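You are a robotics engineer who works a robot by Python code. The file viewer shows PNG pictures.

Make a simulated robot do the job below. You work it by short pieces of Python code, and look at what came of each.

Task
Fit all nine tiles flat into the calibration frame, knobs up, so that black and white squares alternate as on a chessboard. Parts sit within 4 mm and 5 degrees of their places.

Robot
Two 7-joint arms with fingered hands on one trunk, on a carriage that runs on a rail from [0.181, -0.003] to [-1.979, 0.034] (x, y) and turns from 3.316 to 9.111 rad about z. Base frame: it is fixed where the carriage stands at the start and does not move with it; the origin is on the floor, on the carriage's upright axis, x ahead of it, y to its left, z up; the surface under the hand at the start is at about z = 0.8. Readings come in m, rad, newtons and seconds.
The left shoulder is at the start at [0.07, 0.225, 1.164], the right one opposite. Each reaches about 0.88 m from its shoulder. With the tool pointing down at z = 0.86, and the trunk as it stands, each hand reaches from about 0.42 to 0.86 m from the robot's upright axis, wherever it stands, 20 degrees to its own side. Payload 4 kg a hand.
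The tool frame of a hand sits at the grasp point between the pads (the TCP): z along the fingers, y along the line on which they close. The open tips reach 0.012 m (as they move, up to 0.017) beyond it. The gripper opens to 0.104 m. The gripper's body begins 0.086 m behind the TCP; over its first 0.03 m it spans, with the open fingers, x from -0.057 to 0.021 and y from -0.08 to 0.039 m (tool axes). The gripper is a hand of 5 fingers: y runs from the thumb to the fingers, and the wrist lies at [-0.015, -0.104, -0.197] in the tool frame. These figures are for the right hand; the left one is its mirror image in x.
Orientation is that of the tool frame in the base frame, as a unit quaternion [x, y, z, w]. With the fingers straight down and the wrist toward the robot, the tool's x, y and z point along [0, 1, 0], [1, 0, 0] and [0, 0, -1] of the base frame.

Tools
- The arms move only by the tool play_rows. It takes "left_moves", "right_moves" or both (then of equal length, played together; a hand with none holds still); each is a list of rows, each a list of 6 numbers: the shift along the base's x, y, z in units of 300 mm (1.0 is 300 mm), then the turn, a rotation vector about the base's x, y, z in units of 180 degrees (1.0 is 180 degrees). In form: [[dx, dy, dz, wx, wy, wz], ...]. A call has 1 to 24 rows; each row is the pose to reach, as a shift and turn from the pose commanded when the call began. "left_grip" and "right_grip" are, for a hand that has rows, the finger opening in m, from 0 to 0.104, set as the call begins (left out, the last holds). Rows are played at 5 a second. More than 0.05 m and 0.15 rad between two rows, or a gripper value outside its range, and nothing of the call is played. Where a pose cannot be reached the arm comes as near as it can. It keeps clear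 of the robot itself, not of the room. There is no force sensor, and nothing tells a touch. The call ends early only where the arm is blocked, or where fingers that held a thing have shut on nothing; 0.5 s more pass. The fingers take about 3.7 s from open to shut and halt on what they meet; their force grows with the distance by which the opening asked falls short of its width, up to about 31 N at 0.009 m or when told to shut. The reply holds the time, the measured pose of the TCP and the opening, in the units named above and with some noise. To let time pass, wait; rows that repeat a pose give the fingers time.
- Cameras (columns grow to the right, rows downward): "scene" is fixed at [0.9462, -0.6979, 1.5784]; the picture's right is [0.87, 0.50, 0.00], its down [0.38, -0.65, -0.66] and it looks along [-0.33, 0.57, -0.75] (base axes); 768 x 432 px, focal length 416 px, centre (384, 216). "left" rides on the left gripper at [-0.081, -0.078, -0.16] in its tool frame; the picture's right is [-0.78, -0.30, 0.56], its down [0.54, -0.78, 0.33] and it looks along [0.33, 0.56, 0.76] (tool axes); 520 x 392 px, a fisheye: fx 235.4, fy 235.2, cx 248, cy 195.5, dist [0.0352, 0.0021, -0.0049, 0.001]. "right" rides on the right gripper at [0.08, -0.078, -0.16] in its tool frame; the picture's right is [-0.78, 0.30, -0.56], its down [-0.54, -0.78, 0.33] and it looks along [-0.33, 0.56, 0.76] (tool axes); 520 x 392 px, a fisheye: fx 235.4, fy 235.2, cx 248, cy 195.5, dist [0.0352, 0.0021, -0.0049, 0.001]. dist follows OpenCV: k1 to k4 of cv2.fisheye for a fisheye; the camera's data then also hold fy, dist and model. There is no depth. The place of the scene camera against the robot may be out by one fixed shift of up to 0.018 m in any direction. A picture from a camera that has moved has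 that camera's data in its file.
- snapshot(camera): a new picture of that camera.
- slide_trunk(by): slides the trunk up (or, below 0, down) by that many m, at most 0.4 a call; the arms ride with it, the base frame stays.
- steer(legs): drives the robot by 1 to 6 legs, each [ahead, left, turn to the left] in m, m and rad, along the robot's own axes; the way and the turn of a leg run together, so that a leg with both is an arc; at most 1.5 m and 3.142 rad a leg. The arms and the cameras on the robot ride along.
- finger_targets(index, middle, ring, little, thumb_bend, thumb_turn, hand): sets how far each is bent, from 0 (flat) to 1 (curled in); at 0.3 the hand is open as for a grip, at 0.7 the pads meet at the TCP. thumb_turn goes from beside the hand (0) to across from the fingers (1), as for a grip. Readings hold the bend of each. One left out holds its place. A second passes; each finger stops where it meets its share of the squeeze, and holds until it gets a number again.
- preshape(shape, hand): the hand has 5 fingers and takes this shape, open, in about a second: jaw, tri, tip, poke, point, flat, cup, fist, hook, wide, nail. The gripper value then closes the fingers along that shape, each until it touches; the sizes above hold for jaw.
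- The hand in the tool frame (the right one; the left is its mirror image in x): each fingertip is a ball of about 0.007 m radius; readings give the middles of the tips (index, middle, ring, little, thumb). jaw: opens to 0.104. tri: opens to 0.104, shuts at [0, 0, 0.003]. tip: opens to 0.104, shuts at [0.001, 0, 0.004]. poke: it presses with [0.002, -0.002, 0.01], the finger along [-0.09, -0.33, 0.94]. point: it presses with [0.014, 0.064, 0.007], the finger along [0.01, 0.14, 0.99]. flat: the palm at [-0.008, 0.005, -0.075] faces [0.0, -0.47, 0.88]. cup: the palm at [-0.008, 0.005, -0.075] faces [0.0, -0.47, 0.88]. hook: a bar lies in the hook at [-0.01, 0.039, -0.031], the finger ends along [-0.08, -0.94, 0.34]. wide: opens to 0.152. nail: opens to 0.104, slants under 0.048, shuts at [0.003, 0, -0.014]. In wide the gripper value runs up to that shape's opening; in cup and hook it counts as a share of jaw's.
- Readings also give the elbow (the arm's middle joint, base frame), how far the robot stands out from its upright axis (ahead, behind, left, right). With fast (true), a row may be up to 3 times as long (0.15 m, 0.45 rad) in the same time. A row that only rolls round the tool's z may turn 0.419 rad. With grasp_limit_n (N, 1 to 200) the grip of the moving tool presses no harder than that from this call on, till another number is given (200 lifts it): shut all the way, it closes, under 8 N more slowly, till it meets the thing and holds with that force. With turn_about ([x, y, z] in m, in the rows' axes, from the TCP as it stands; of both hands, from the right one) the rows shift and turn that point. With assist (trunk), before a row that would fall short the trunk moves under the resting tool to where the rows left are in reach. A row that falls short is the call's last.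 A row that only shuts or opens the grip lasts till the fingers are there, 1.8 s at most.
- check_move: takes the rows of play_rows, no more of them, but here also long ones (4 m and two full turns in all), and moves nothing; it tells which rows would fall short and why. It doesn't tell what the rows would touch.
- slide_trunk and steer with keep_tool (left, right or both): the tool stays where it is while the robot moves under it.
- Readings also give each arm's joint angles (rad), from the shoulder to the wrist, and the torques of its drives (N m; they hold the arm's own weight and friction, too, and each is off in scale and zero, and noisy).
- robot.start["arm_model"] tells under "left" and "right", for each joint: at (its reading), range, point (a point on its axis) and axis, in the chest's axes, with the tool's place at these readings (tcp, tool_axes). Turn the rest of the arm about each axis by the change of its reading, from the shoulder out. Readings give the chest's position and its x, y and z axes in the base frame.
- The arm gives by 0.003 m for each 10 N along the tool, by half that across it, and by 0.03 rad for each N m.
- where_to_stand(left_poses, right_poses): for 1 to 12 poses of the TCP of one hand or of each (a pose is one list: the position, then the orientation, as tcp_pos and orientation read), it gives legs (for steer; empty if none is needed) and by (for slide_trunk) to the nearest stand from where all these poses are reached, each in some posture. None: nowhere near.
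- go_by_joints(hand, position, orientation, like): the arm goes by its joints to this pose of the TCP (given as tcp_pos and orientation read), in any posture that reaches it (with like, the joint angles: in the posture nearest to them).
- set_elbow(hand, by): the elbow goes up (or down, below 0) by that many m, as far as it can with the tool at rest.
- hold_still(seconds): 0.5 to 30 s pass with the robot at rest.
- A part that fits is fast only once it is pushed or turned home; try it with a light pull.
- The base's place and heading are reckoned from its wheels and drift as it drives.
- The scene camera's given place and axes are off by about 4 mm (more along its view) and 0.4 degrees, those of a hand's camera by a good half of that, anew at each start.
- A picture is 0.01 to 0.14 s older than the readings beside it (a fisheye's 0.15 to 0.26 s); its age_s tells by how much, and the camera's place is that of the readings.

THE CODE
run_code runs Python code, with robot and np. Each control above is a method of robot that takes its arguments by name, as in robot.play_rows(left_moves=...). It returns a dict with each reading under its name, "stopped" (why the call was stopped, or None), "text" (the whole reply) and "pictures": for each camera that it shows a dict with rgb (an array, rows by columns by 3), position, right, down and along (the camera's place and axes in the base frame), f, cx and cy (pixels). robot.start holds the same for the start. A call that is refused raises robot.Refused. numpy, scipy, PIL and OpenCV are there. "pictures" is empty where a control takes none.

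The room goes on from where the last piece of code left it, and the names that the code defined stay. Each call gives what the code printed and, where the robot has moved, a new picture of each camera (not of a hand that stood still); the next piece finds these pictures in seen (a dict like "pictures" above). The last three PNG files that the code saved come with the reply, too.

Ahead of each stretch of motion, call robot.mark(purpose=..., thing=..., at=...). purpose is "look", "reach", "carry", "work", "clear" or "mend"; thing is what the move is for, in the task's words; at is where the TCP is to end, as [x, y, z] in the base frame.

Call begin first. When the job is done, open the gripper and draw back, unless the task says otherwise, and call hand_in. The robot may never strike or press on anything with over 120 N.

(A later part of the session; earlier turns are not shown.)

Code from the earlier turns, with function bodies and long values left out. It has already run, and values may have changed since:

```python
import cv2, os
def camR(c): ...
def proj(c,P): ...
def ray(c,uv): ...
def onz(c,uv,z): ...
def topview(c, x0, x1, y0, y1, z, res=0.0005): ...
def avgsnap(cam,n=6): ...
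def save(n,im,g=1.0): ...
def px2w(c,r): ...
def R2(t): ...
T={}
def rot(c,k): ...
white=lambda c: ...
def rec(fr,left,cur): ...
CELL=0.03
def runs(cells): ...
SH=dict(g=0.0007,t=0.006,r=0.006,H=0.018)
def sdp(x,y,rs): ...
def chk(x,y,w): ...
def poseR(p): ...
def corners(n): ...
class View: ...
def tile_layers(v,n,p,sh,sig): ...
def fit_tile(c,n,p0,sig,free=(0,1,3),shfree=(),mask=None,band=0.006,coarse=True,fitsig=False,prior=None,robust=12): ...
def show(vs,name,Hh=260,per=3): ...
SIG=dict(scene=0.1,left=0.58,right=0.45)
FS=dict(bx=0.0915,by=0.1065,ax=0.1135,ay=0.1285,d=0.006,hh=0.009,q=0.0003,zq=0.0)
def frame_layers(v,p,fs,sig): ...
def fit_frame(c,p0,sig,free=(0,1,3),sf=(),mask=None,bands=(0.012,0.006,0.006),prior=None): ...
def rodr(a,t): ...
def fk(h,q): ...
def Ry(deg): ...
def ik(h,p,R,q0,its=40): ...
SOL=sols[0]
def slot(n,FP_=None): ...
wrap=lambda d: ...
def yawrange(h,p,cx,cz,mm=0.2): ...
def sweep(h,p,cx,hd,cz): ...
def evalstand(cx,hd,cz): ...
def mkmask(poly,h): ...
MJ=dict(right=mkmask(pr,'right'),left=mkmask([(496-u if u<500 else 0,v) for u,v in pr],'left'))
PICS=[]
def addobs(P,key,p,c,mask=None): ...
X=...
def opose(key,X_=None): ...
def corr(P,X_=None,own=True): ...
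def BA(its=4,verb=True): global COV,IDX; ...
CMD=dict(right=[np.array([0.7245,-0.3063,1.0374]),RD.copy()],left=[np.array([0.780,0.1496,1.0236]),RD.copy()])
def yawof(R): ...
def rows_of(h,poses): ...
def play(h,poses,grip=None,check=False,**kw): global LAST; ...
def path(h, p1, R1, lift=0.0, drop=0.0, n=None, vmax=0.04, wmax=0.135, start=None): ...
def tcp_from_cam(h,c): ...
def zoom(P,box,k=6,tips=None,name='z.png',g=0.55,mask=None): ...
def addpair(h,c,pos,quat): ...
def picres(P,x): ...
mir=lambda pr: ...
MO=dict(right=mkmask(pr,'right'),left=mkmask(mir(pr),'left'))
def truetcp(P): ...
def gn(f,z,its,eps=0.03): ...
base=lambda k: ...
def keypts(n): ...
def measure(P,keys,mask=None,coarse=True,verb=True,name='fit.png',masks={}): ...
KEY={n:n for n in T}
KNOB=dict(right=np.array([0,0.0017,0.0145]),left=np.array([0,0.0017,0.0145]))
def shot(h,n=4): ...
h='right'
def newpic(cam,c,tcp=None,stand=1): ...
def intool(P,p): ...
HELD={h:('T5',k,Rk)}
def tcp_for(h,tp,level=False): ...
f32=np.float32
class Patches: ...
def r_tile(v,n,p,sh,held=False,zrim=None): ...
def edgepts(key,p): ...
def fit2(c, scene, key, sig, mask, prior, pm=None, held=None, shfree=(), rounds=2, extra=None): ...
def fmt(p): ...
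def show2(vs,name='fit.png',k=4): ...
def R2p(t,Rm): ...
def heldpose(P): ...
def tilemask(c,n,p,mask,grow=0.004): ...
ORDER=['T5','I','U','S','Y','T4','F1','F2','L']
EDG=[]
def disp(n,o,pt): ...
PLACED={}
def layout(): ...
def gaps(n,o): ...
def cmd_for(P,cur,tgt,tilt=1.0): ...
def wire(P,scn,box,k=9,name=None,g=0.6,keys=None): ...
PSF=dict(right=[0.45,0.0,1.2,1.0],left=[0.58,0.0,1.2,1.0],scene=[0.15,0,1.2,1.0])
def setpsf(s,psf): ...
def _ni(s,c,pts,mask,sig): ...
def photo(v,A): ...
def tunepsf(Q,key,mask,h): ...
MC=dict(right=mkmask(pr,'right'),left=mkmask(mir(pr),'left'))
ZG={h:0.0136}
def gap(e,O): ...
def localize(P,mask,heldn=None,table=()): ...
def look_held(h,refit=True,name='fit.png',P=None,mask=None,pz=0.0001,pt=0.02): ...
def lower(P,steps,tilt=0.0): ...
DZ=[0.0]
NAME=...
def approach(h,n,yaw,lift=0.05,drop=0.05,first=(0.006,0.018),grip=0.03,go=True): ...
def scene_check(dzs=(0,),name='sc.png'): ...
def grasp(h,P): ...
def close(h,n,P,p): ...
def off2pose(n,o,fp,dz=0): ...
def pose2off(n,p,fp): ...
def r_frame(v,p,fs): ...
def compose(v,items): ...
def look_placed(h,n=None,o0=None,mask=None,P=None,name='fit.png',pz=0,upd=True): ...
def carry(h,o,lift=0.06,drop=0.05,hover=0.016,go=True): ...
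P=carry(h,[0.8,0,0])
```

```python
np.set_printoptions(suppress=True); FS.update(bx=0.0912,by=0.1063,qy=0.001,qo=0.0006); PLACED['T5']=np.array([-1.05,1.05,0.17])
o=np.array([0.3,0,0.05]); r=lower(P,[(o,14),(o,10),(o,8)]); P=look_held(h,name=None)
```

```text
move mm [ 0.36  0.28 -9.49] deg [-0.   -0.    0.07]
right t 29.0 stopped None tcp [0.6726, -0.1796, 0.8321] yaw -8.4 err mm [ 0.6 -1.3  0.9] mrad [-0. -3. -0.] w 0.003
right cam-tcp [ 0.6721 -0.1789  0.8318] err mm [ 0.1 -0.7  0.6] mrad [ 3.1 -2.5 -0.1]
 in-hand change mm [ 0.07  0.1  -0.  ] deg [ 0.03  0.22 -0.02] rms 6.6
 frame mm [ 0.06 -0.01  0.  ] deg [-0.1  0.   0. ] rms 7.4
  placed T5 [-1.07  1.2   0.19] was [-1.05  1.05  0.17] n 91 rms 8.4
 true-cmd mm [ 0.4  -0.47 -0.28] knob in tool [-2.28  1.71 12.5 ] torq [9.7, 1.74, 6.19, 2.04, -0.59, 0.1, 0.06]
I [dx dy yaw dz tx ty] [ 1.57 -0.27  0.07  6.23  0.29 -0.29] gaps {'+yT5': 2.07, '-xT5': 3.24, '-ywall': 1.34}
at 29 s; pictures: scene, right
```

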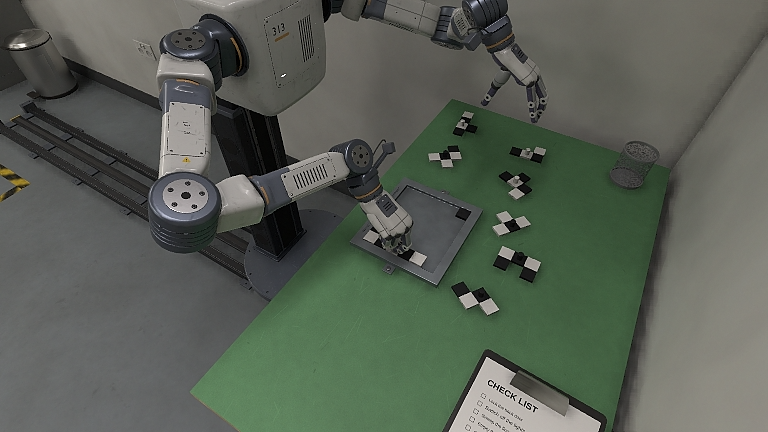

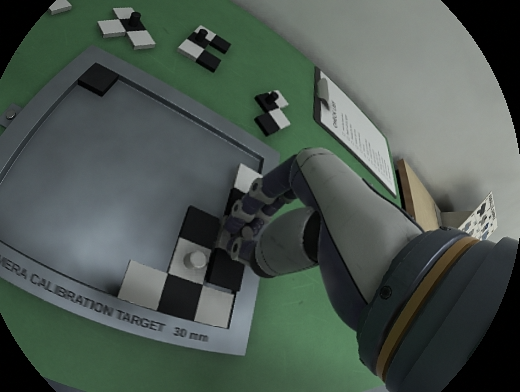

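```python
r=lower(P,[([1.0,-0.1,0.05],4),([0,-0.4,0.05],2.5),([-1.1,-1.1,0.0],1.5),([-1.1,-1.1,0.0],0.8),([-1.1,-1.1,0.0],-0.3)]); P=look_held(h,name=None)
def release(h,P):
    n=HELD[h][0]; robot.mark(purpose="clear",thing=NAME[n],at=(CMD[h][0]+[0,0,0.03]).tolist())
    play(h,[tuple(CMD[h])],grip=0.026); return look_placed(h,n,P['o'])
if abs(P['o'][3])<1.0 and np.abs(P['o'][4:]).max()<1.2: P=release(h,P)
```

```text
move mm [-2.68 -0.78 -6.53] deg [ 0.    0.   -0.07]
right t 30.4 stopped None tcp [0.669, -0.1796, 0.8271] yaw -8.4 err mm [-0.3 -0.6  2.4] mrad [ 4. -5.  2.] w 0.0031
right cam-tcp [ 0.6714 -0.1802  0.8273] err mm [ 2.1 -1.2  2.6] mrad [ 2.3 -4.5  0.2]
 in-hand change mm [-0.07 -0.2  -0.01] deg [0.18 0.04 0.36] rms 6.3
 frame mm [ 0.05 -0.03  0.  ] deg [-0.06  0.    0.  ] rms 7.5
  placed T5 [-1.07  1.12  0.13] was [-1.05  1.05  0.17] n 93 rms 8.0
 true-cmd mm [0.54 0.36 1.09] knob in tool [-2.49  1.67 12.5 ] torq [7.69, 3.52, 4.66, 1.2, -0.29, 0.45, -0.23]
I [dx dy yaw dz tx ty] [-1.18 -0.4   0.21  1.01  0.37 -0.04] gaps {'+yT5': 2.27, '-xT5': 0.51, '-ywall': 1.11}
at 30 s; pictures: scene, right
```

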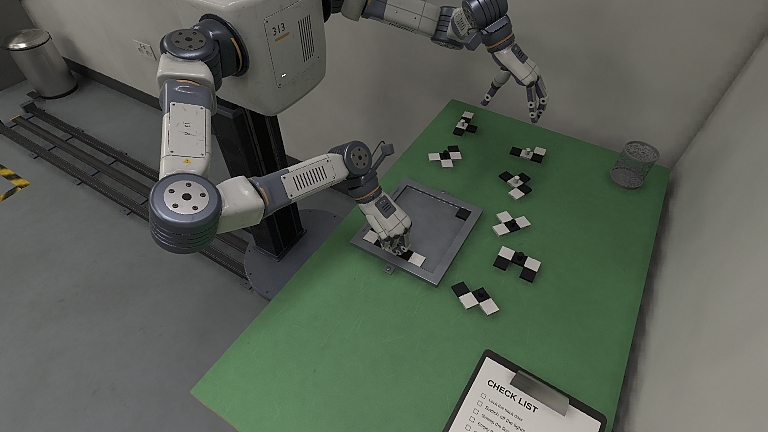

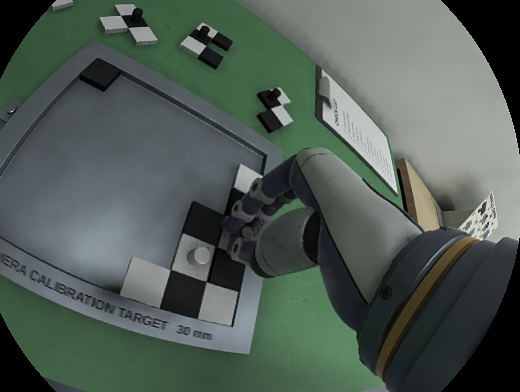

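```python
P=release(h,P)
O=layout()
for n in ORDER: print(n,O[n].round(2),min(round(gap(e,O),2) for e in EDG if e[0]==n))
wire(P,{},(110,150,300,335),5,'a.png');
for y in(5,14,22): approach(h,'U',y,go=False)
```

```text
right t 31.8 stopped None tcp [0.6681, -0.1807, 0.8255] yaw -8.4 err mm [-1.2 -1.7  0.8] mrad [ 1. -4.  1.] w 0.0341
right cam-tcp [ 0.6695 -0.1801  0.8246] err mm [ 0.2 -1.1 -0. ] mrad [ 0.9 -2.6  1.4]
  free fit I [-1.2  -0.75  0.12 -0.14  0.11 -0.19]
  placed T5 [-1.05  1.2   0.14] was [-1.05  1.05  0.17] n 94 rms 8.0
  placed I [-1.2  -0.69  0.13] was [-1.18 -0.4   0.21] n 30 rms 6.9
T5 [-1.05  1.2   0.14] 0.4
I [-1.2  -0.69  0.13] 0.51
U [ 0.92  0.87 -0.02] 0.39
S [-0.34  1.14 -0.03] 0.52
Y [ 0.09  0.97 -0.05] 0.61
T4 [ 0.4   0.95 -0.08] 0.64
F1 [-0.59  1.1  -0.04] 0.6
F2 [-0.12  0.89 -0.28] 0.4
L [ 0.3   0.69 -0.09] 0.68
13 every row is in reach
13 every row is in reach
13 every row is in reach
at 32 s; pictures: scene, right, fit.png, a.png
```

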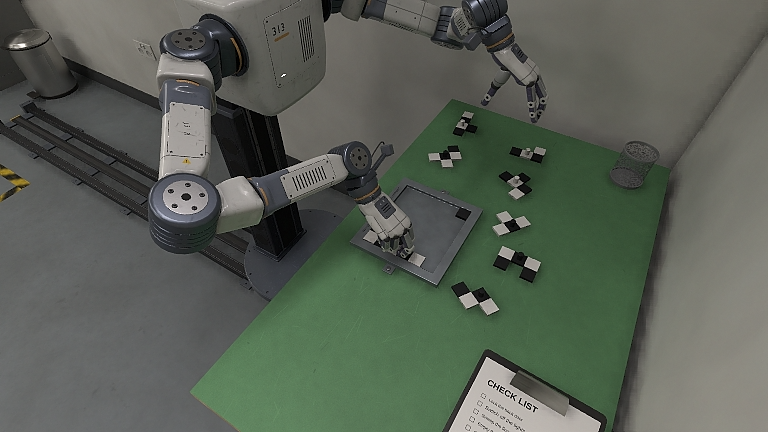

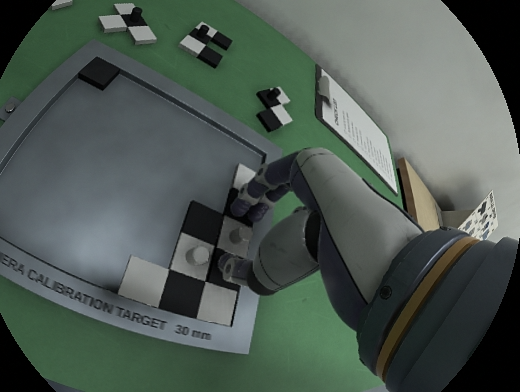

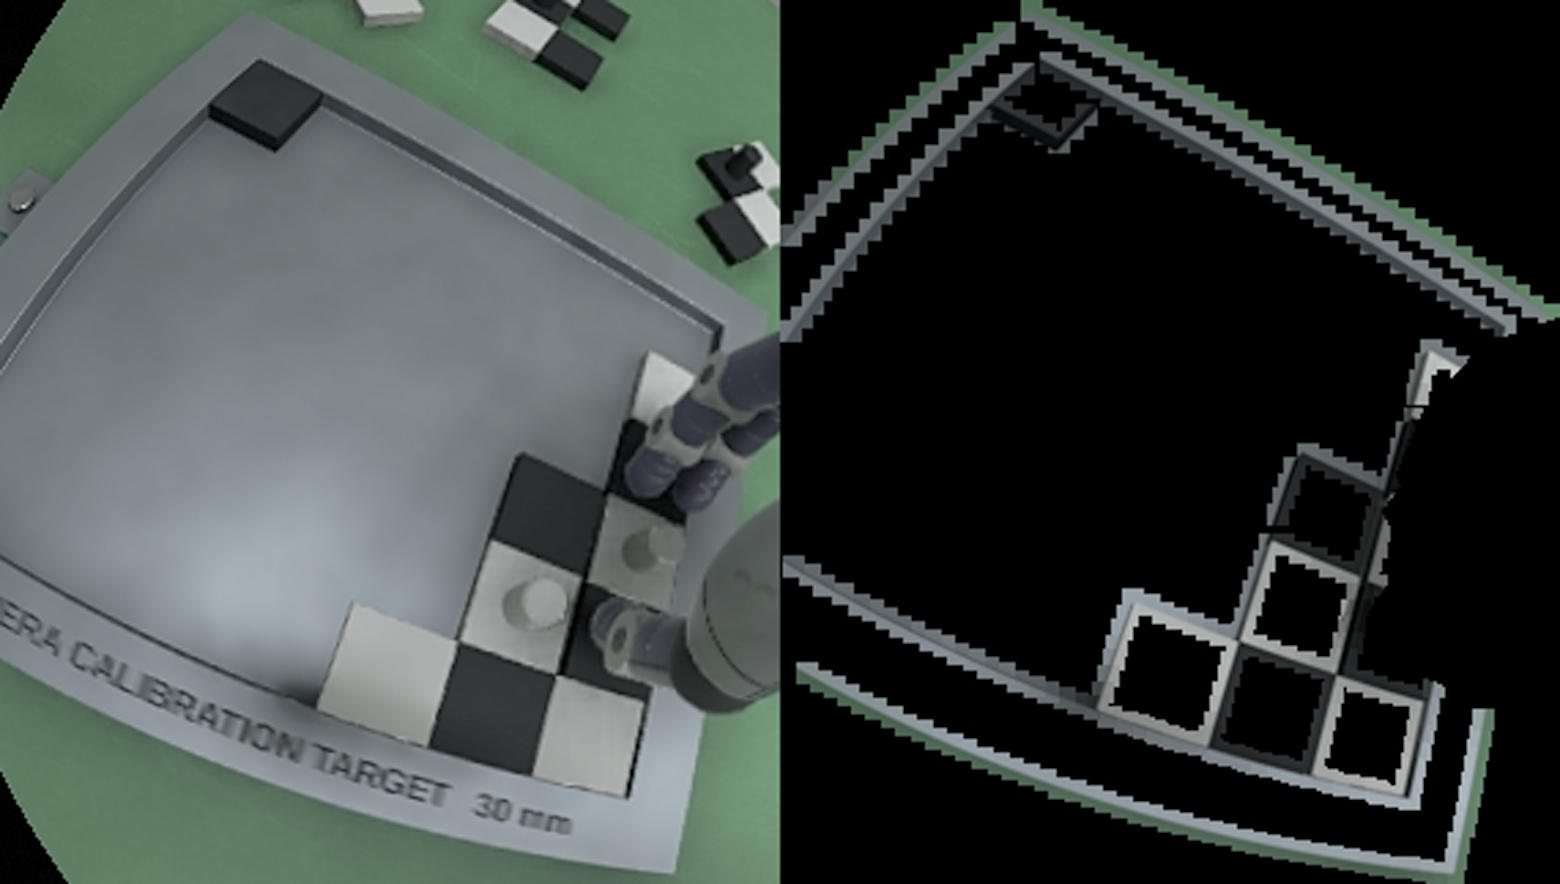

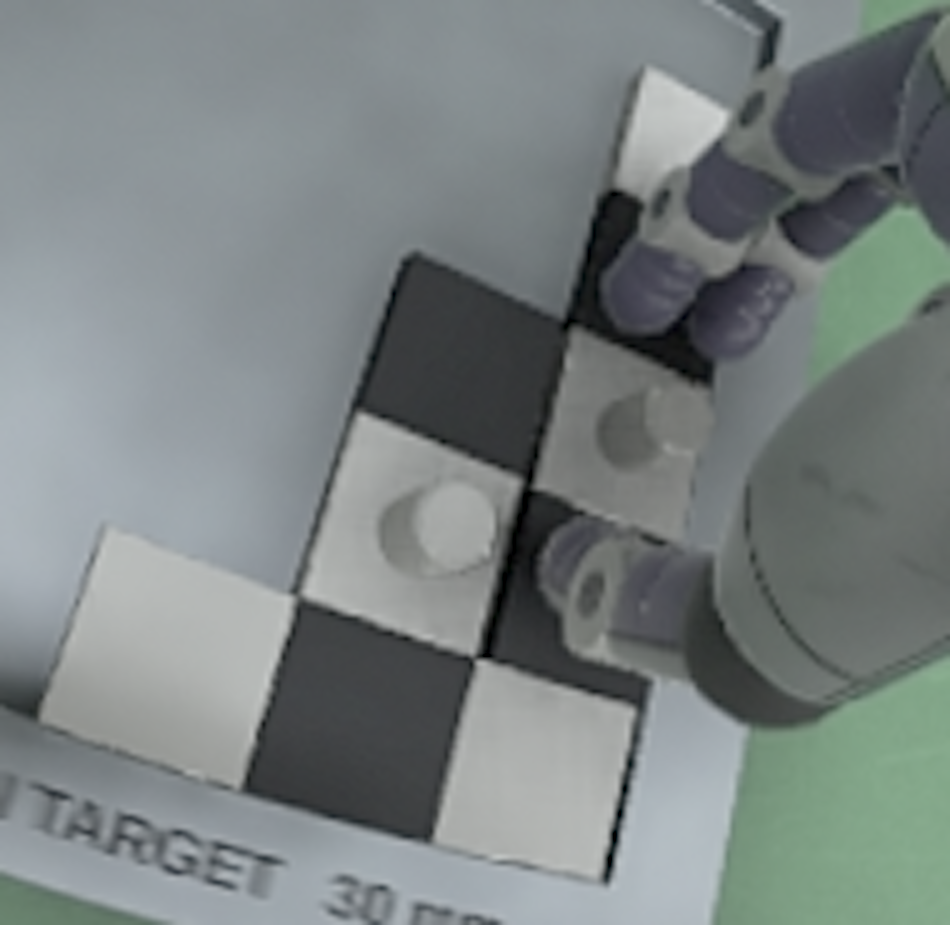

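```python
ORDER=['T5','I','U','S','F2','F1','Y','T4','L']
pr=[(227,208),(236,184),(257,160),(305,144),(340,150),(420,215),(520,215),(520,392),(350,392),(315,275),(272,296),(255,296),(243,287),(222,279),(216,262),(223,247),(250,247),(256,232),(244,229),(239,221),(229,219)]
MO=dict(right=mkmask(pr,'right'),left=mkmask(mir(pr),'left'))
def visible(P,mask,skip=()):
    c=corr(P); out=[]
    for n in T:
        if n in PLACED or n in skip: continue
        uv=proj(c,corners(n)@poseR(opose(KEY[n])).T+opose(KEY[n])[:3]).round().astype(int); ok=(uv[:,0]>3)&(uv[:,0]<516)&(uv[:,1]>3)&(uv[:,1]<388)
        if ok.all() and mask[uv[:,1],uv[:,0]].all(): out.append(KEY[n])
    return out
def grasp(h,P,n):
    ex=visible(P,MO[h],[n]); measure(P,ex,MO[h],name=None); BA(2,False); R=CMD[h][1]; e=truetcp(P)[0]-CMD[h][0]
    g=opose(KEY[n])[:3]-R@KNOB[h]-0.3*e; print('true-cmd',(e*1e3).round(1),'down',((g-CMD[h][0])*1e3).round(1))
    if np.abs(P['k'][:2]).max()>0.006: print('TILE IS OFF'); return P
    play(h,path(h,g,R,drop=0.012,n=5))
    P=shot(h); m=measure(P,[KEY[n]]+visible(P,MO[h],[n]),MO[h],name=None); k=intool(P,m[KEY[n]])[0]; print('knob in tool',(k*1e3).round(1))
    if np.abs(k-KNOB[h]).max()>0.0035: print('NOT CLOSING'); return P
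    BA(2,False); zs=[k[2],intool(P,opose(KEY[n]))[0][2],CMD[h][0][2]-X['zt'][0]]; ZG[h]=np.dot(zs,[.25,.5,.25]); print('zs',np.round(zs,4))
    p=opose(KEY[n]); p[2]+=zs[1]-ZG[h]
    return close(h,n,P,p)
P=approach(h,'U',15); P=grasp(h,P,'U')
```

```text
13 every row is in reach
right t 35.0 stopped None tcp [0.929, -0.0622, 0.8495] yaw 15.1 err mm [ 1.6 -2.1  1. ] mrad [-3. -0.  2.] w 0.03
right cam-tcp [ 0.9287 -0.0626  0.8495] err mm [ 1.3 -2.5  1. ] mrad [-2.7 -0.7  0.5]
  right U d mm [ 0.  -2.1  0.2] deg [-0.11  0.    0.  ] rms 3.6
knob in tool [ 0.8 -1.6 42.8] [1.396, 0.244, -1.627, 0.935, -2.009, 0.827, -2.536]
  right T4 d mm [-0.2 -2.1 -0. ] deg [-0.14  0.    0.  ] rms 4.9
true-cmd [ 1.5 -0.9  0.8] down [ -0.1  -0.2 -28.4]
right t 36.4 stopped None tcp [0.9298, -0.0603, 0.8205] yaw 15.0 err mm [2.5 0.  0.4] mrad [-3. -0. -1.] w 0.03
right cam-tcp [ 0.9284 -0.0616  0.8205] err mm [ 1.  -1.3  0.4] mrad [-1.8  0.3 -0.2]
  right U d mm [-0.8 -1.4 -1.3] deg [0.08 0.   0.  ] rms 4.1
  right T4 d mm [-0.6 -1.2 -0.5] deg [-0.13  0.    0.  ] rms 4.6
knob in tool [ 0.  -1.9 15.5]
zs [0.0155 0.0151 0.0139]
right t 38.3 stopped None tcp [0.9296, -0.06, 0.8204] yaw 15.0 err mm [2.3 0.3 0.3] mrad [-3. -0. -1.] w 0.0051
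[[0.0093, 0.009, 0.0045], [-0.009, 0.0071, 0.0041], [-0.0247, -0.0073, -0.0612], [-0.0361, -0.0073, -0.0666], [0.0004, -0.0109, 0.0026]]
right cam-tcp [ 0.9283 -0.0613  0.8205] err mm [ 1.  -1.   0.4] mrad [-1.9  0.   0.3]
moved by grip mm [3.14 0.5  0.07] deg [-0.03 -0.76  0.67] 5.9
[-0.27  1.44 14.78]
at 38 s; pictures: scene, right, fit.png
```

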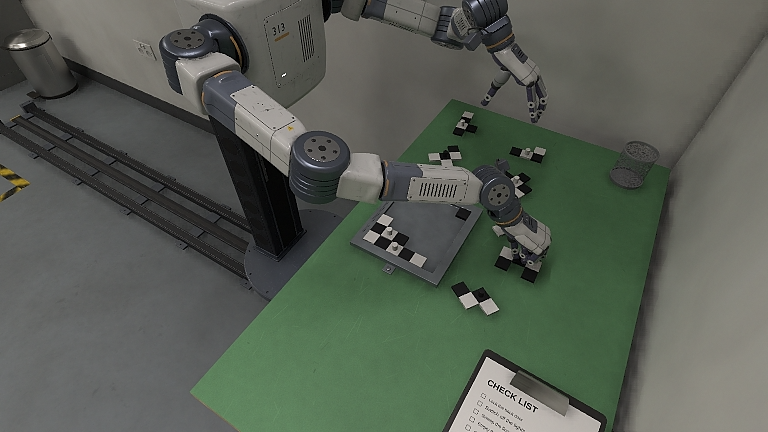

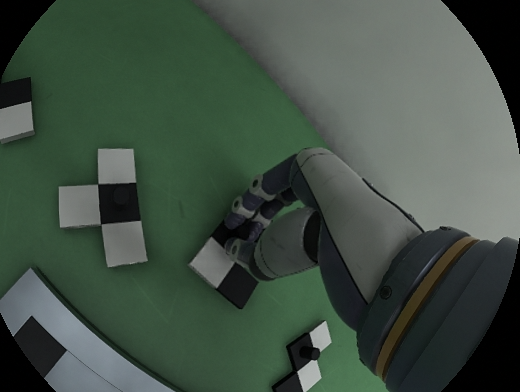

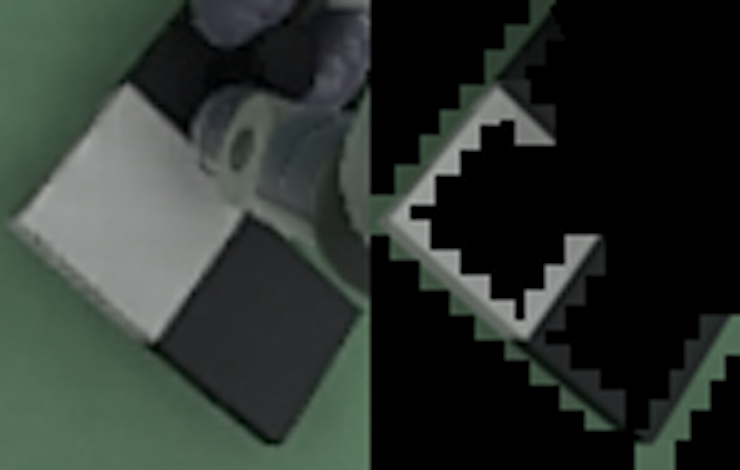

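```python
for k in KNOB: KNOB[k]=np.array([0,0.001,0.0138])
P=carry(h,[-1.0,-0.6,0])
```

```text
17 yaw -75.5 every row is in reach
right t 42.0 stopped None tcp [0.7631, -0.0627, 0.8433] yaw -75.4 err mm [-0.7 -0.3  0.5] mrad [1. 4. 1.] w 0.004
[[0.0093, 0.009, 0.0045], [-0.0078, 0.0083, 0.0044], [-0.0257, -0.0045, -0.0656], [-0.0371, -0.0061, -0.071], [-0.0005, -0.0095, 0.0028]] [1.456, 0.11, -1.778, 1.276, -2.0, 1.847, -0.651]
right cam-tcp [ 0.763  -0.0636  0.8438] err mm [-0.8 -1.2  1.1] mrad [2.1 2.  2.5]
 in-hand change mm [ 1.19  0.73 -0.01] deg [ 1.96  2.9  -1.34] rms 5.6
 frame mm [-0.32 -0.16  0.  ] deg [0.06 0.   0.  ] rms 6.0
 true-cmd mm [ 0.18 -0.36  2.68] knob in tool [ 1.07  1.04 14.79] torq [14.48, 0.41, 5.8, 0.16, -0.29, 0.55, -0.09]
U [dx dy yaw dz tx ty] [ 0.93 -0.3   2.07 18.59  3.43 -0.77] gaps {'+xwall': -0.89, '+y#': 1.03}
at 42 s; pictures: scene, right, fit.png
```

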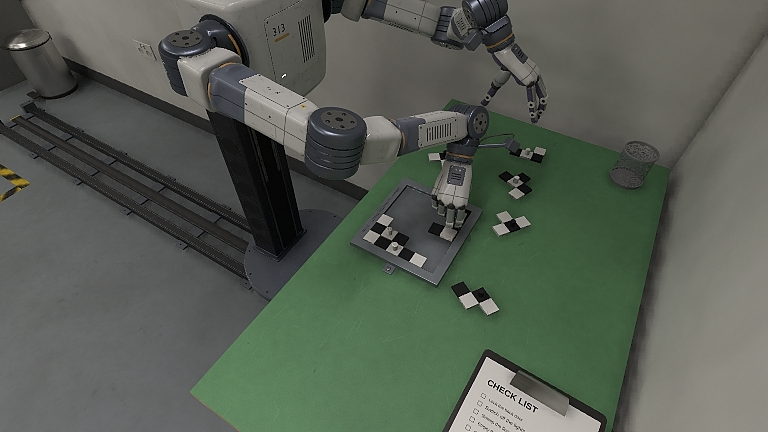

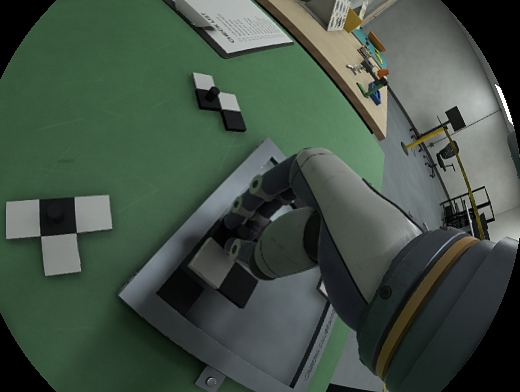

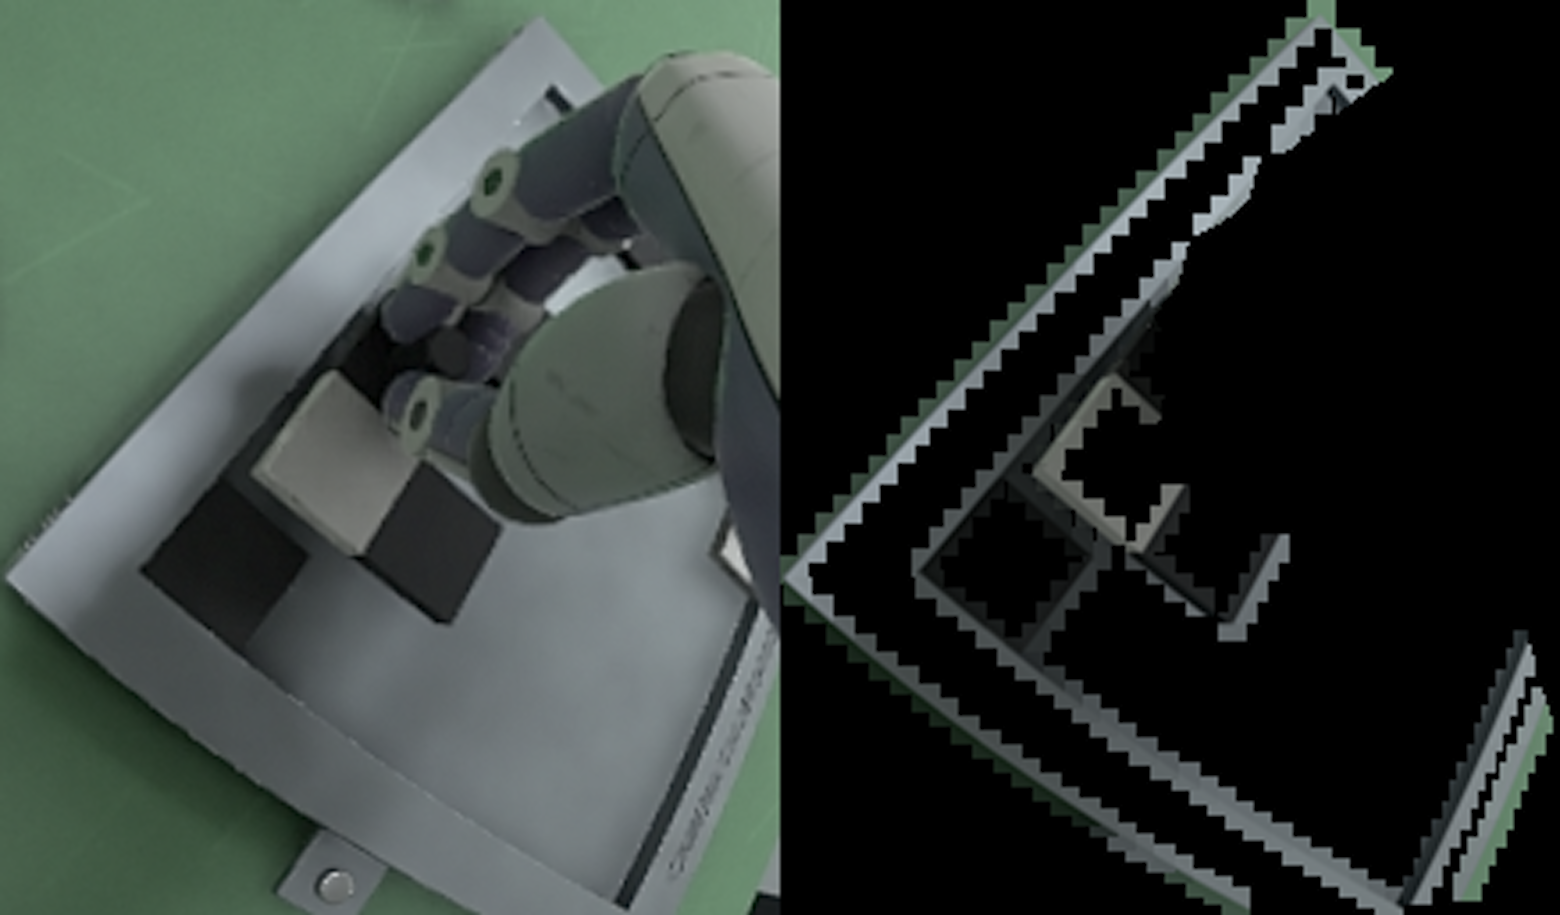

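```python
def scenecam(fp,n=5):
    c=corr(dict(cam='scene',c=avgsnap('scene',n))); f0=opose('frame')+[0.00008,0.0003,0,np.radians(-0.1),0,0]; D=poseR(fp)@poseR(f0).T
    c['position']=fp[:3]+D@(c['position']-f0[:3])
    for k in('right','down','along'): c[k]=D@c[k]
    return c
def scenemask(c,h,t,Rt,read):
    m=np.ones(c['rgb'].shape[:2],np.uint8); sx=1 if h=='right' else -1; ft=np.array(read[h+'_fingertips'])
    def hull(sp):
        pts=[]
        for w,r in sp:
            uv=proj(c,w); rr=r*c['f']/((w-c['position'])@c['along']); pts+=[uv+rr*np.array([np.cos(a),np.sin(a)]) for a in np.arange(0,6.28,0.4)]
        cv2.fillConvexPoly(m,cv2.convexHull(np.array(pts).round().astype(np.int32)),0)
    W=lambda p,s=sx:t+Rt@(np.array(p)*[s,1,1])
    hull([(W(ft[0],1),.010),(W(ft[1],1),.010),(W([.012,.032,-.03]),.014),(W([-.01,.036,-.03]),.014)])
    hull([(W(ft[4],1),.012),(W([0,-.03,-.03]),.016),(W([0,-.04,-.08]),.025)])
    hull([(W([.012,.032,-.03]),.014),(W([-.01,.036,-.03]),.014),(W([-.045,.02,-.045]),.018),(W([.012,.025,-.08]),.02),(W([-.045,.02,-.08]),.02),(W([-.015,-.06,-.14]),.045)])
    hull([(W([-.015,-.06,-.14]),.045),(W([-.015,-.104,-.197]),.05)]); hull([(W([-.015,-.104,-.197]),.05),(np.array(read[h+'_elbow']),.07)]); hull([(W([.085,-.083,-.17]),.028),(W([0,-.09,-.17]),.015)])
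    return m>0
def fit_joint(views,scene,key,prior,pm,held,rounds=3):
    p=scene[key].copy(); prior=np.array(prior,float); fr=np.where(prior>0)[0]; sc=np.array([1e-3]*3+[.02]*3); zr=scene['frame'][2]
    rend=lambda v,k,q:r_frame(v,q,FS) if k=='frame' else r_tile(v,base(k),q,SH,k==held,zr)
    for it in range(rounds):
        V=[]
        for c,psf,mask,sg in views:
            v=Patches(c,edgepts(key,p),mask,psf)
            if v.n<3: continue
            mg={}
            for lv,cl,a in [i for k,q in scene.items() if k!=key for i in rend(v,k,q)]: mg[lv,cl]=mg.get((lv,cl),0)+a
            v.st=[(lv,cl,a) for (lv,cl),a in mg.items() if a.max()>0]; v.sg=sg; V.append(v)
            if it: photo(v,compose(v,v.st+rend(v,key,p))); v.wt=v.m/np.sqrt(1+(v.r**2).mean(-1)/9**2)
        pb=p.copy()
        def un(z): q=pb.copy(); q[fr]+=z*sc[fr]; return q
        def f(z): q=un(z); return np.concatenate([photo(v,compose(v,v.st+rend(v,key,q)))/v.sg for v in V]+[(q-pm)[fr]/prior[fr]])
        z,r,J=gn(f,np.zeros(len(fr)),7,eps=0.02); p=un(z)
    f(z); scene[key]=p
    for v in V: v.rms=np.sqrt(((v.r**2).mean(-1)*v.m).sum()/v.m.sum()); v.p=p
    return V
def joint(P,pz=0.0003,pt=0.05,apply=True,name='j.png'):
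    h=P['cam']; n,k,Rk=HELD[h]; scn=dict(P['scn']); cs=scenecam(scn['frame']); ms=scenemask(cs,h,*truetcp(P),P['read']); pm=scn[n].copy(); pm[2]+=k[2]-ZG[h]
    V=fit_joint([(corr(P),PSF[h],MC[h],45),(cs,PSF['scene'],ms,30)],scn,n,[.003,.003,pz,.05,pt,pt],pm,n); o=pose2off(n,scn[n],scn['frame'])
    print('JOINT',n,o.round(2),[(v.n,float(v.rms.round(1))) for v in V],'knob',(intool(P,scn[n])[0]*1e3).round(2),gaps(n,o[:3]))
    if apply: P['scn']=scn; P['o']=o; HELD[h]=(n,*intool(P,scn[n])); ZG[h]=HELD[h][1][2]
    if name and len(V)>1: show2([V[1]],name,10)
joint(P,pz=0.003,apply=False); joint(P)
```

```text
JOINT U [ 0.28 -0.64  1.44 19.14  1.59 -1.01] [(26, 5.9), (11, 10.8)] knob [ 0.35  1.19 14.25] {'+xwall': 0.26, '+y#': 1.53}
JOINT U [ 0.22 -0.72  1.5  18.87  1.34 -0.72] [(26, 6.1), (11, 10.8)] knob [ 0.28  1.25 14.52] {'+xwall': 0.27, '+y#': 1.6}
at 42 s; pictures: j.png
```

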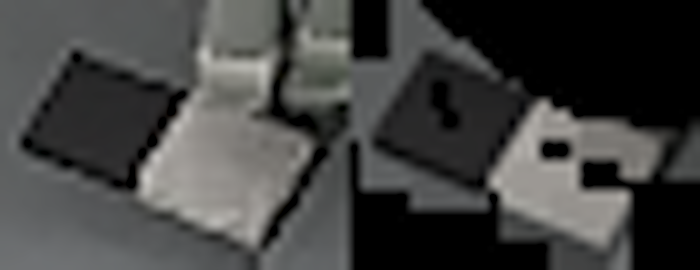

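```python
o=[-0.9,-0.8,0]; r=lower(P,[(o,15),(o,10),(o,6.5),(o,4.5)],tilt=0.8); P=look_held(h,name=None,pt=0.005); joint(P)
```

```text
move mm [ -0.94   0.22 -14.39] deg [-1.05  0.61 -1.5 ]
right t 43.1 stopped None tcp [0.7642, -0.0612, 0.8298] yaw -76.9 err mm [1.3 0.9 1.4] mrad [-3.  1.  1.] w 0.004
right cam-tcp [ 0.762  -0.0616  0.8287] err mm [-0.9  0.5  0.3] mrad [-3.  -1.1  1.7]
 in-hand change mm [0.33 0.29 0.04] deg [0.57 0.07 0.06] rms 5.7
 frame mm [-0.16 -0.24  0.  ] deg [0.09 0.   0.  ] rms 5.9
 true-cmd mm [0.48 0.72 1.49] knob in tool [ 0.66  1.04 14.47] torq [14.26, -0.75, 5.39, 0.06, -0.4, 0.65, -0.04]
U [dx dy yaw dz tx ty] [-0.25  0.38  0.45  3.26  0.29 -0.1 ] gaps {'+xwall': 1.56, '+y#': 0.77}
JOINT U [-0.51  0.37  0.09  3.07  0.74 -0.45] [(26, 5.2), (10, 9.4)] knob [ 0.4   0.98 14.66] {'+xwall': 2.11, '+y#': 0.87}
at 43 s; pictures: scene, right, j.png
```

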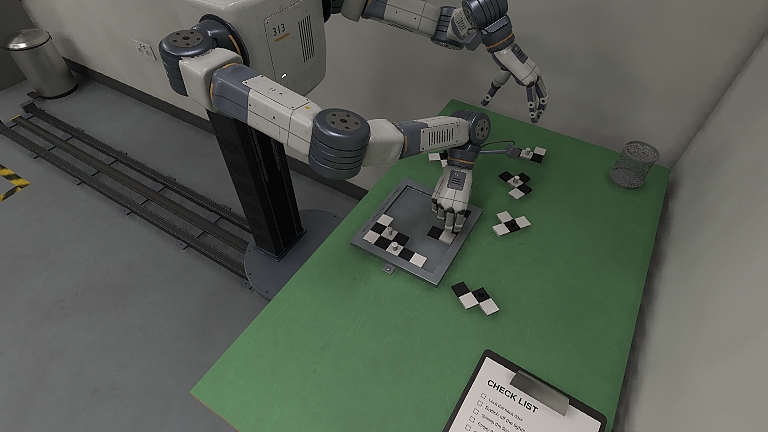

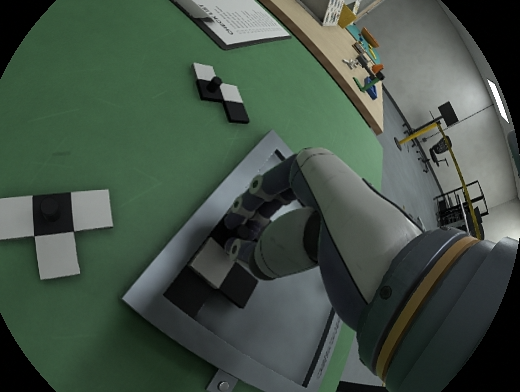

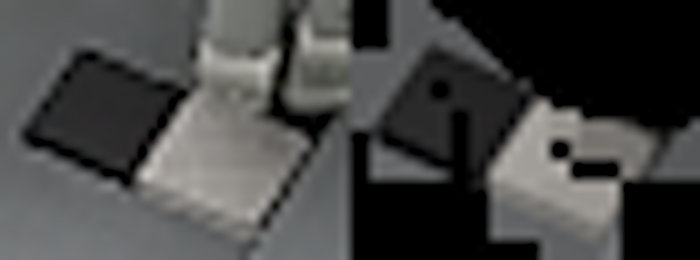

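```python
def seat(P,o,rel=True):
    h=P['cam']; z=min(max(P['o'][3],2.0),3.0); r=lower(P,[(o,z-0.4),(o,1.3),(o,-0.5)]); P=look_held(h,name=None,pt=0.008,refit=False); joint(P,name=None,pt=0.02)
    if rel and abs(P['o'][3])<1.3 and np.abs(P['o'][4:]).max()<1.5: P=release(h,P)
    else: print('STILL HOLDING')
    return P
P=seat(P,[1.3,0.0,0])
```

```text
move mm [ 1.81 -0.4  -3.57] deg [ 0.    0.   -0.09]
right t 44.2 stopped None tcp [0.7654, -0.0643, 0.8257] yaw -76.9 err mm [ 0.7 -1.8  0.9] mrad [-3.  1.  3.] w 0.0042
right cam-tcp [ 0.7637 -0.0621  0.827 ] err mm [-1.   0.4  2.2] mrad [-3.1 -0.1  1.6]
 in-hand change mm [-0.55  0.33  0.05] deg [-0.35  0.15  0.96] rms 4.4
 frame mm [-0.18 -0.15  0.  ] deg [0.08 0.   0.  ] rms 5.5
 true-cmd mm [ 0.67 -0.01  0.88] knob in tool [-0.06  0.53 14.6 ] torq [13.89, 0.62, 5.2, 0.0, -0.43, 0.47, 0.07]
U [dx dy yaw dz tx ty] [ 1.07 -0.75 -0.33 -1.22  0.89  0.54] gaps {'+xwall': 0.34, '+y#': 1.93}
JOINT U [ 0.98 -0.78 -0.52 -0.7  -0.13  0.76] [(27, 4.2), (9, 9.5)] knob [-0.16  0.55 14.08] {'+xwall': 0.28, '+y#': 1.92}
right t 45.8 stopped None tcp [0.7655, -0.0643, 0.8261] yaw -76.9 err mm [ 0.8 -1.8  1.3] mrad [-3. -1.  3.] w 0.0291
right cam-tcp [ 0.7635 -0.0633  0.8276] err mm [-1.2 -0.7  2.8] mrad [-2.1 -1.7  2.9]
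  free fit U [ 2.07  0.33  0.18  1.39  1.06 -1.03]
  placed U [ 1.37 -0.45 -0.24] was [ 0.98 -0.78 -0.52] n 22 rms 3.7
at 46 s; pictures: scene, right, fit.png
```

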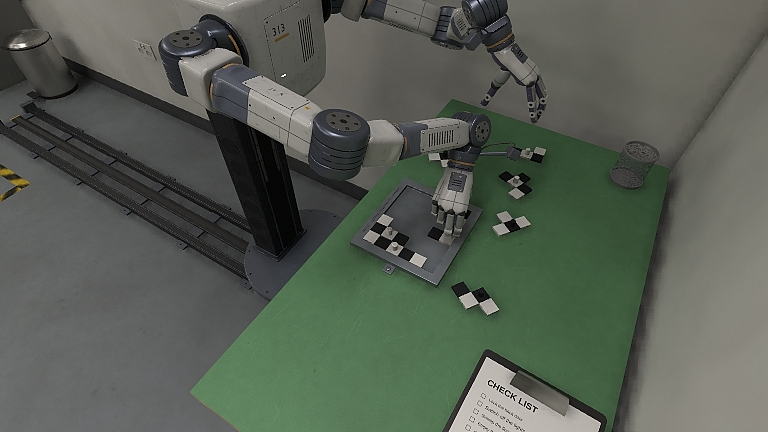

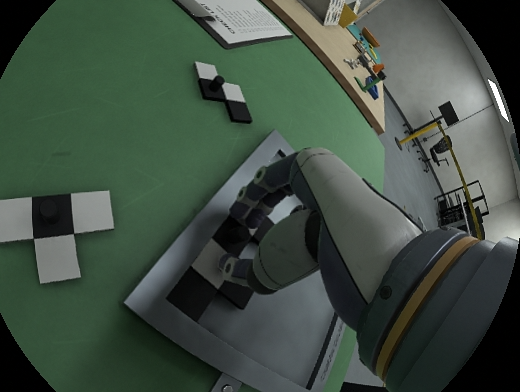

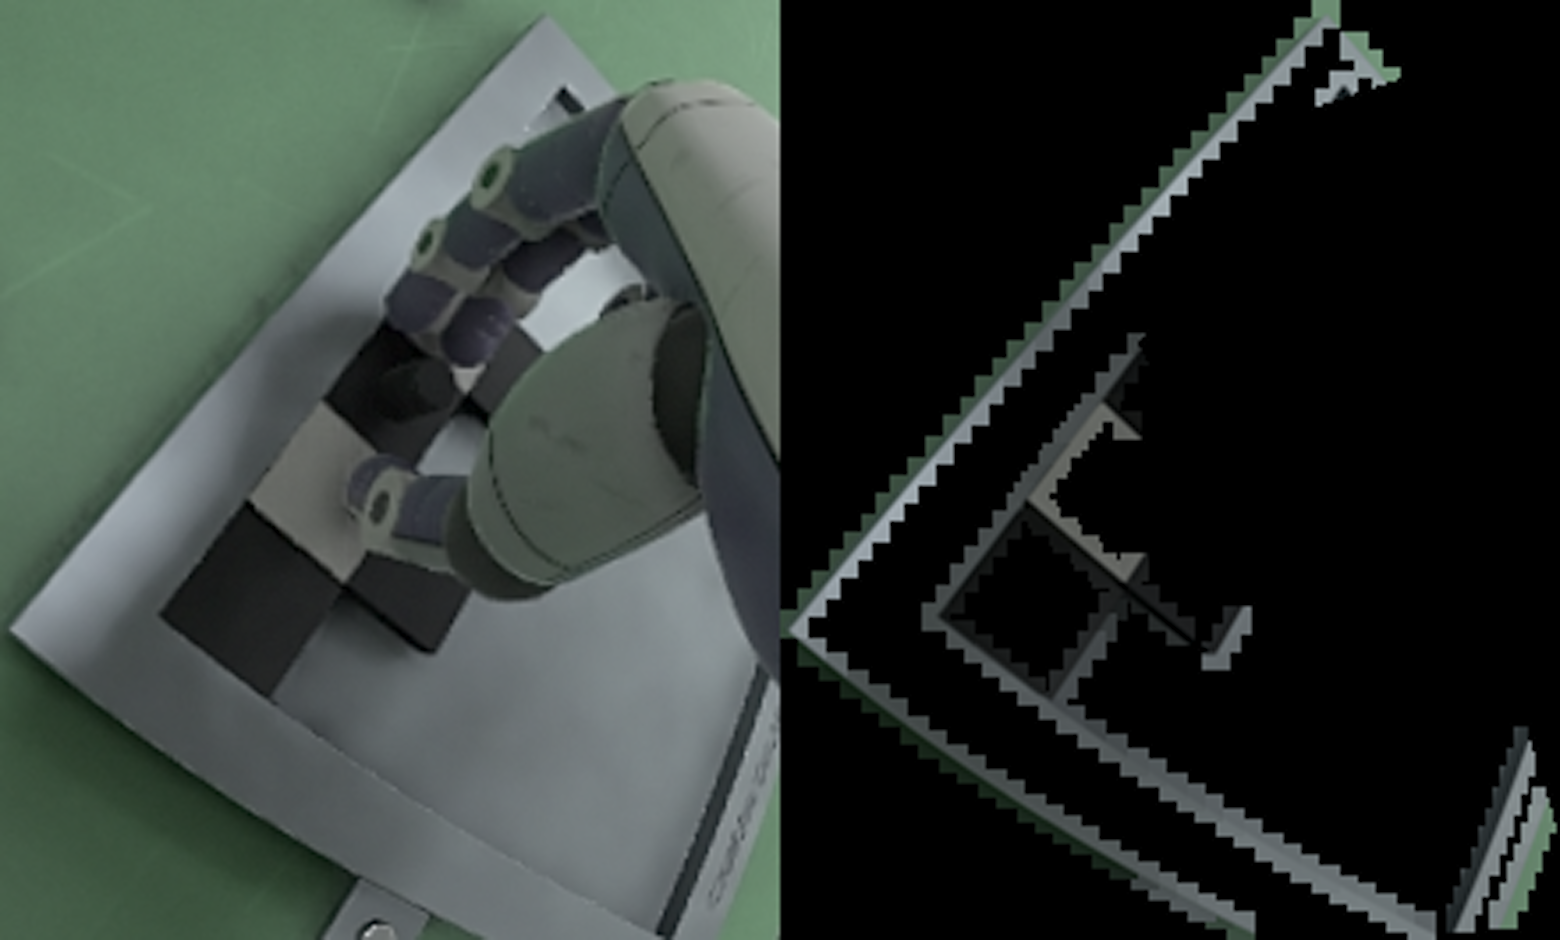

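```python
def precheck(h,n,yaw):
    a=opose(KEY[n]); b=slot(n,opose('frame')); d=wrap(np.degrees(b[3]-a[3])); y0=yawof(CMD[h][1])
    ps=[((CMD[h][0]+a[:3])/2+[0,0,0.07],Ry((y0+yaw)/2)),(a[:3]+[0,0,0.05],Ry(yaw)),(a[:3]+[0,0,0.012],Ry(yaw)),(a[:3]+[0,0,0.05],Ry(yaw)),((a[:3]+b[:3])/2+[0,0,0.07],Ry(yaw+d/2)),(b[:3]+[0,0,0.04],Ry(yaw+d)),(b[:3]+[0,0,0.012],Ry(yaw+d)),(b[:3]+[0,0,0.012],Ry(yaw+d+np.sign(d)*6))]
    r=robot.check_move(**{h+'_moves':rows_of(h,ps)}); t=r['text']; print(n,yaw,round(yaw+d),t.split('\n')[0] if t.startswith('every') else t[:500]); return t.startswith('every')
ok=[precheck(h,'S',y) for y in(-60,-70,-78)]
if ok[1]:
    P=approach(h,'S',-70); P=grasp(h,P,'S')
```

```text
S -60 64 every row is in reach
S -70 54 every row is in reach
S -78 46 every row is in reach
10 every row is in reach
right t 48.3 stopped None tcp [0.8865, -0.1884, 0.8489] yaw -70.0 err mm [-0.3  2.4  0.4] mrad [ 2. -2.  1.] w 0.0292
right cam-tcp [ 0.8858 -0.1891  0.8483] err mm [-1.   1.7 -0.2] mrad [ 1.3 -2.2 -1.4]
  right S d mm [0.6 1.4 0.9] deg [0.31 0.   0.  ] rms 5.5
knob in tool [ 1.3  1.9 40.7] [1.489, 0.199, -1.847, 0.89, -2.053, 1.543, -1.136]
true-cmd [-1.5  0.7 -0.6] down [  0.5  -0.1 -27.9]
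right t 49.8 stopped None tcp [0.8884, -0.1922, 0.82] yaw -70.0 err mm [ 1.  -1.3 -0.7] mrad [ 0. -2.  1.] w 0.0292
right cam-tcp [ 0.8878 -0.1903  0.8202] err mm [ 0.5  0.6 -0.4] mrad [ 0.8 -2.8 -2.7]
  right S d mm [-1.   1.6 -0.6] deg [0.65 0.   0.  ] rms 5.5
knob in tool [-1.4 -0.8 14.2]
zs [0.0142 0.0135 0.014 ]
right t 51.5 stopped None tcp [0.8884, -0.1922, 0.8203] yaw -70.0 err mm [ 1.  -1.3 -0.4] mrad [ 0. -2.  1.] w 0.0027
[[0.0089, 0.0063, 0.0041], [-0.0085, 0.0091, 0.0051], [-0.0247, -0.0077, -0.0597], [-0.0362, -0.0069, -0.0665], [0.0012, -0.0111, 0.003]]
right cam-tcp [ 0.8878 -0.1905  0.8205] err mm [ 0.4  0.4 -0.1] mrad [ 0.5 -3.1 -2.4]
moved by grip mm [1.56 2.56 0.01] deg [-8.44 -0.56 -0.43] 11.0
[ 1.36 -0.86 13.8 ]
at 52 s; pictures: scene, right, fit.png
```

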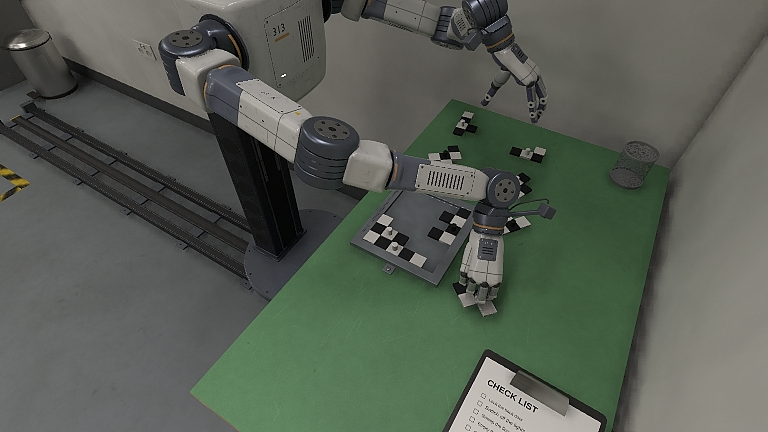

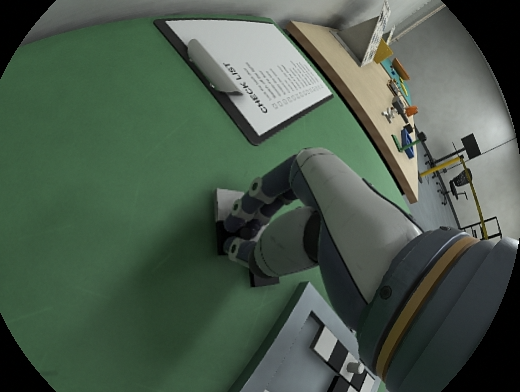

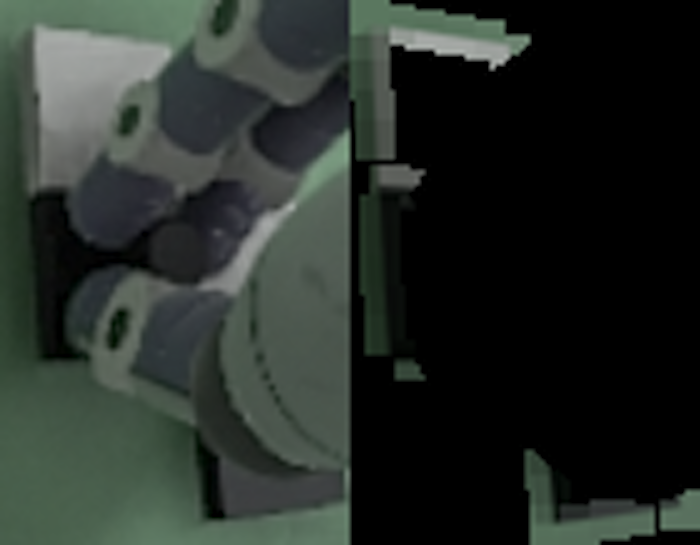

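```python
def refit_grip(P):
    h=P['cam']; n=HELD[h][0]; c=corr(P); p0=heldpose(P); best=None
    for dy in(-8,-4,0,4,8):
        q=p0.copy(); q[3]+=np.radians(dy); q[4:]=0; t,Rt=truetcp(P); q[:3]=t+Rt@[0,0.0005,ZG[h]]
        p,_,v=fit_tile(c,n,q,SIG[h],mask=MC[h],coarse=True,prior=[.003,.003,1,.2,1,1])
        if best is None or v.rms<best[0]: best=(v.rms,p)
    scn={n:best[1]}; v=fit2(c,scn,n,PSF[h],MC[h],[.003,.003,.0001,.05,.01,.01],held=n,rounds=3); HELD[h]=(n,*intool(P,v.p))
    print('grip: moved',fmt(v.p-opose(KEY[n])),'rms',best[0].round(1),v.rms.round(1),(HELD[h][1]*1e3).round(2)); wire(P,scn,(160,150,340,330),5,'fit.png')
refit_grip(P)
def close(h,n,P,p):
    HELD[h]=(n,*intool(P,p)); r=play(h,[tuple(CMD[h])],grip=0.0,grasp_limit_n=10); print(r[h+'_fingertips']); P=shot(h); refit_grip(P); return P
```

```text
grip: moved mm [-0.48  0.04  0.11] deg [-8.03 -0.39  0.35] rms 5.8 5.1 [-1.37  0.71 13.73]
at 52 s; pictures: fit.png
```

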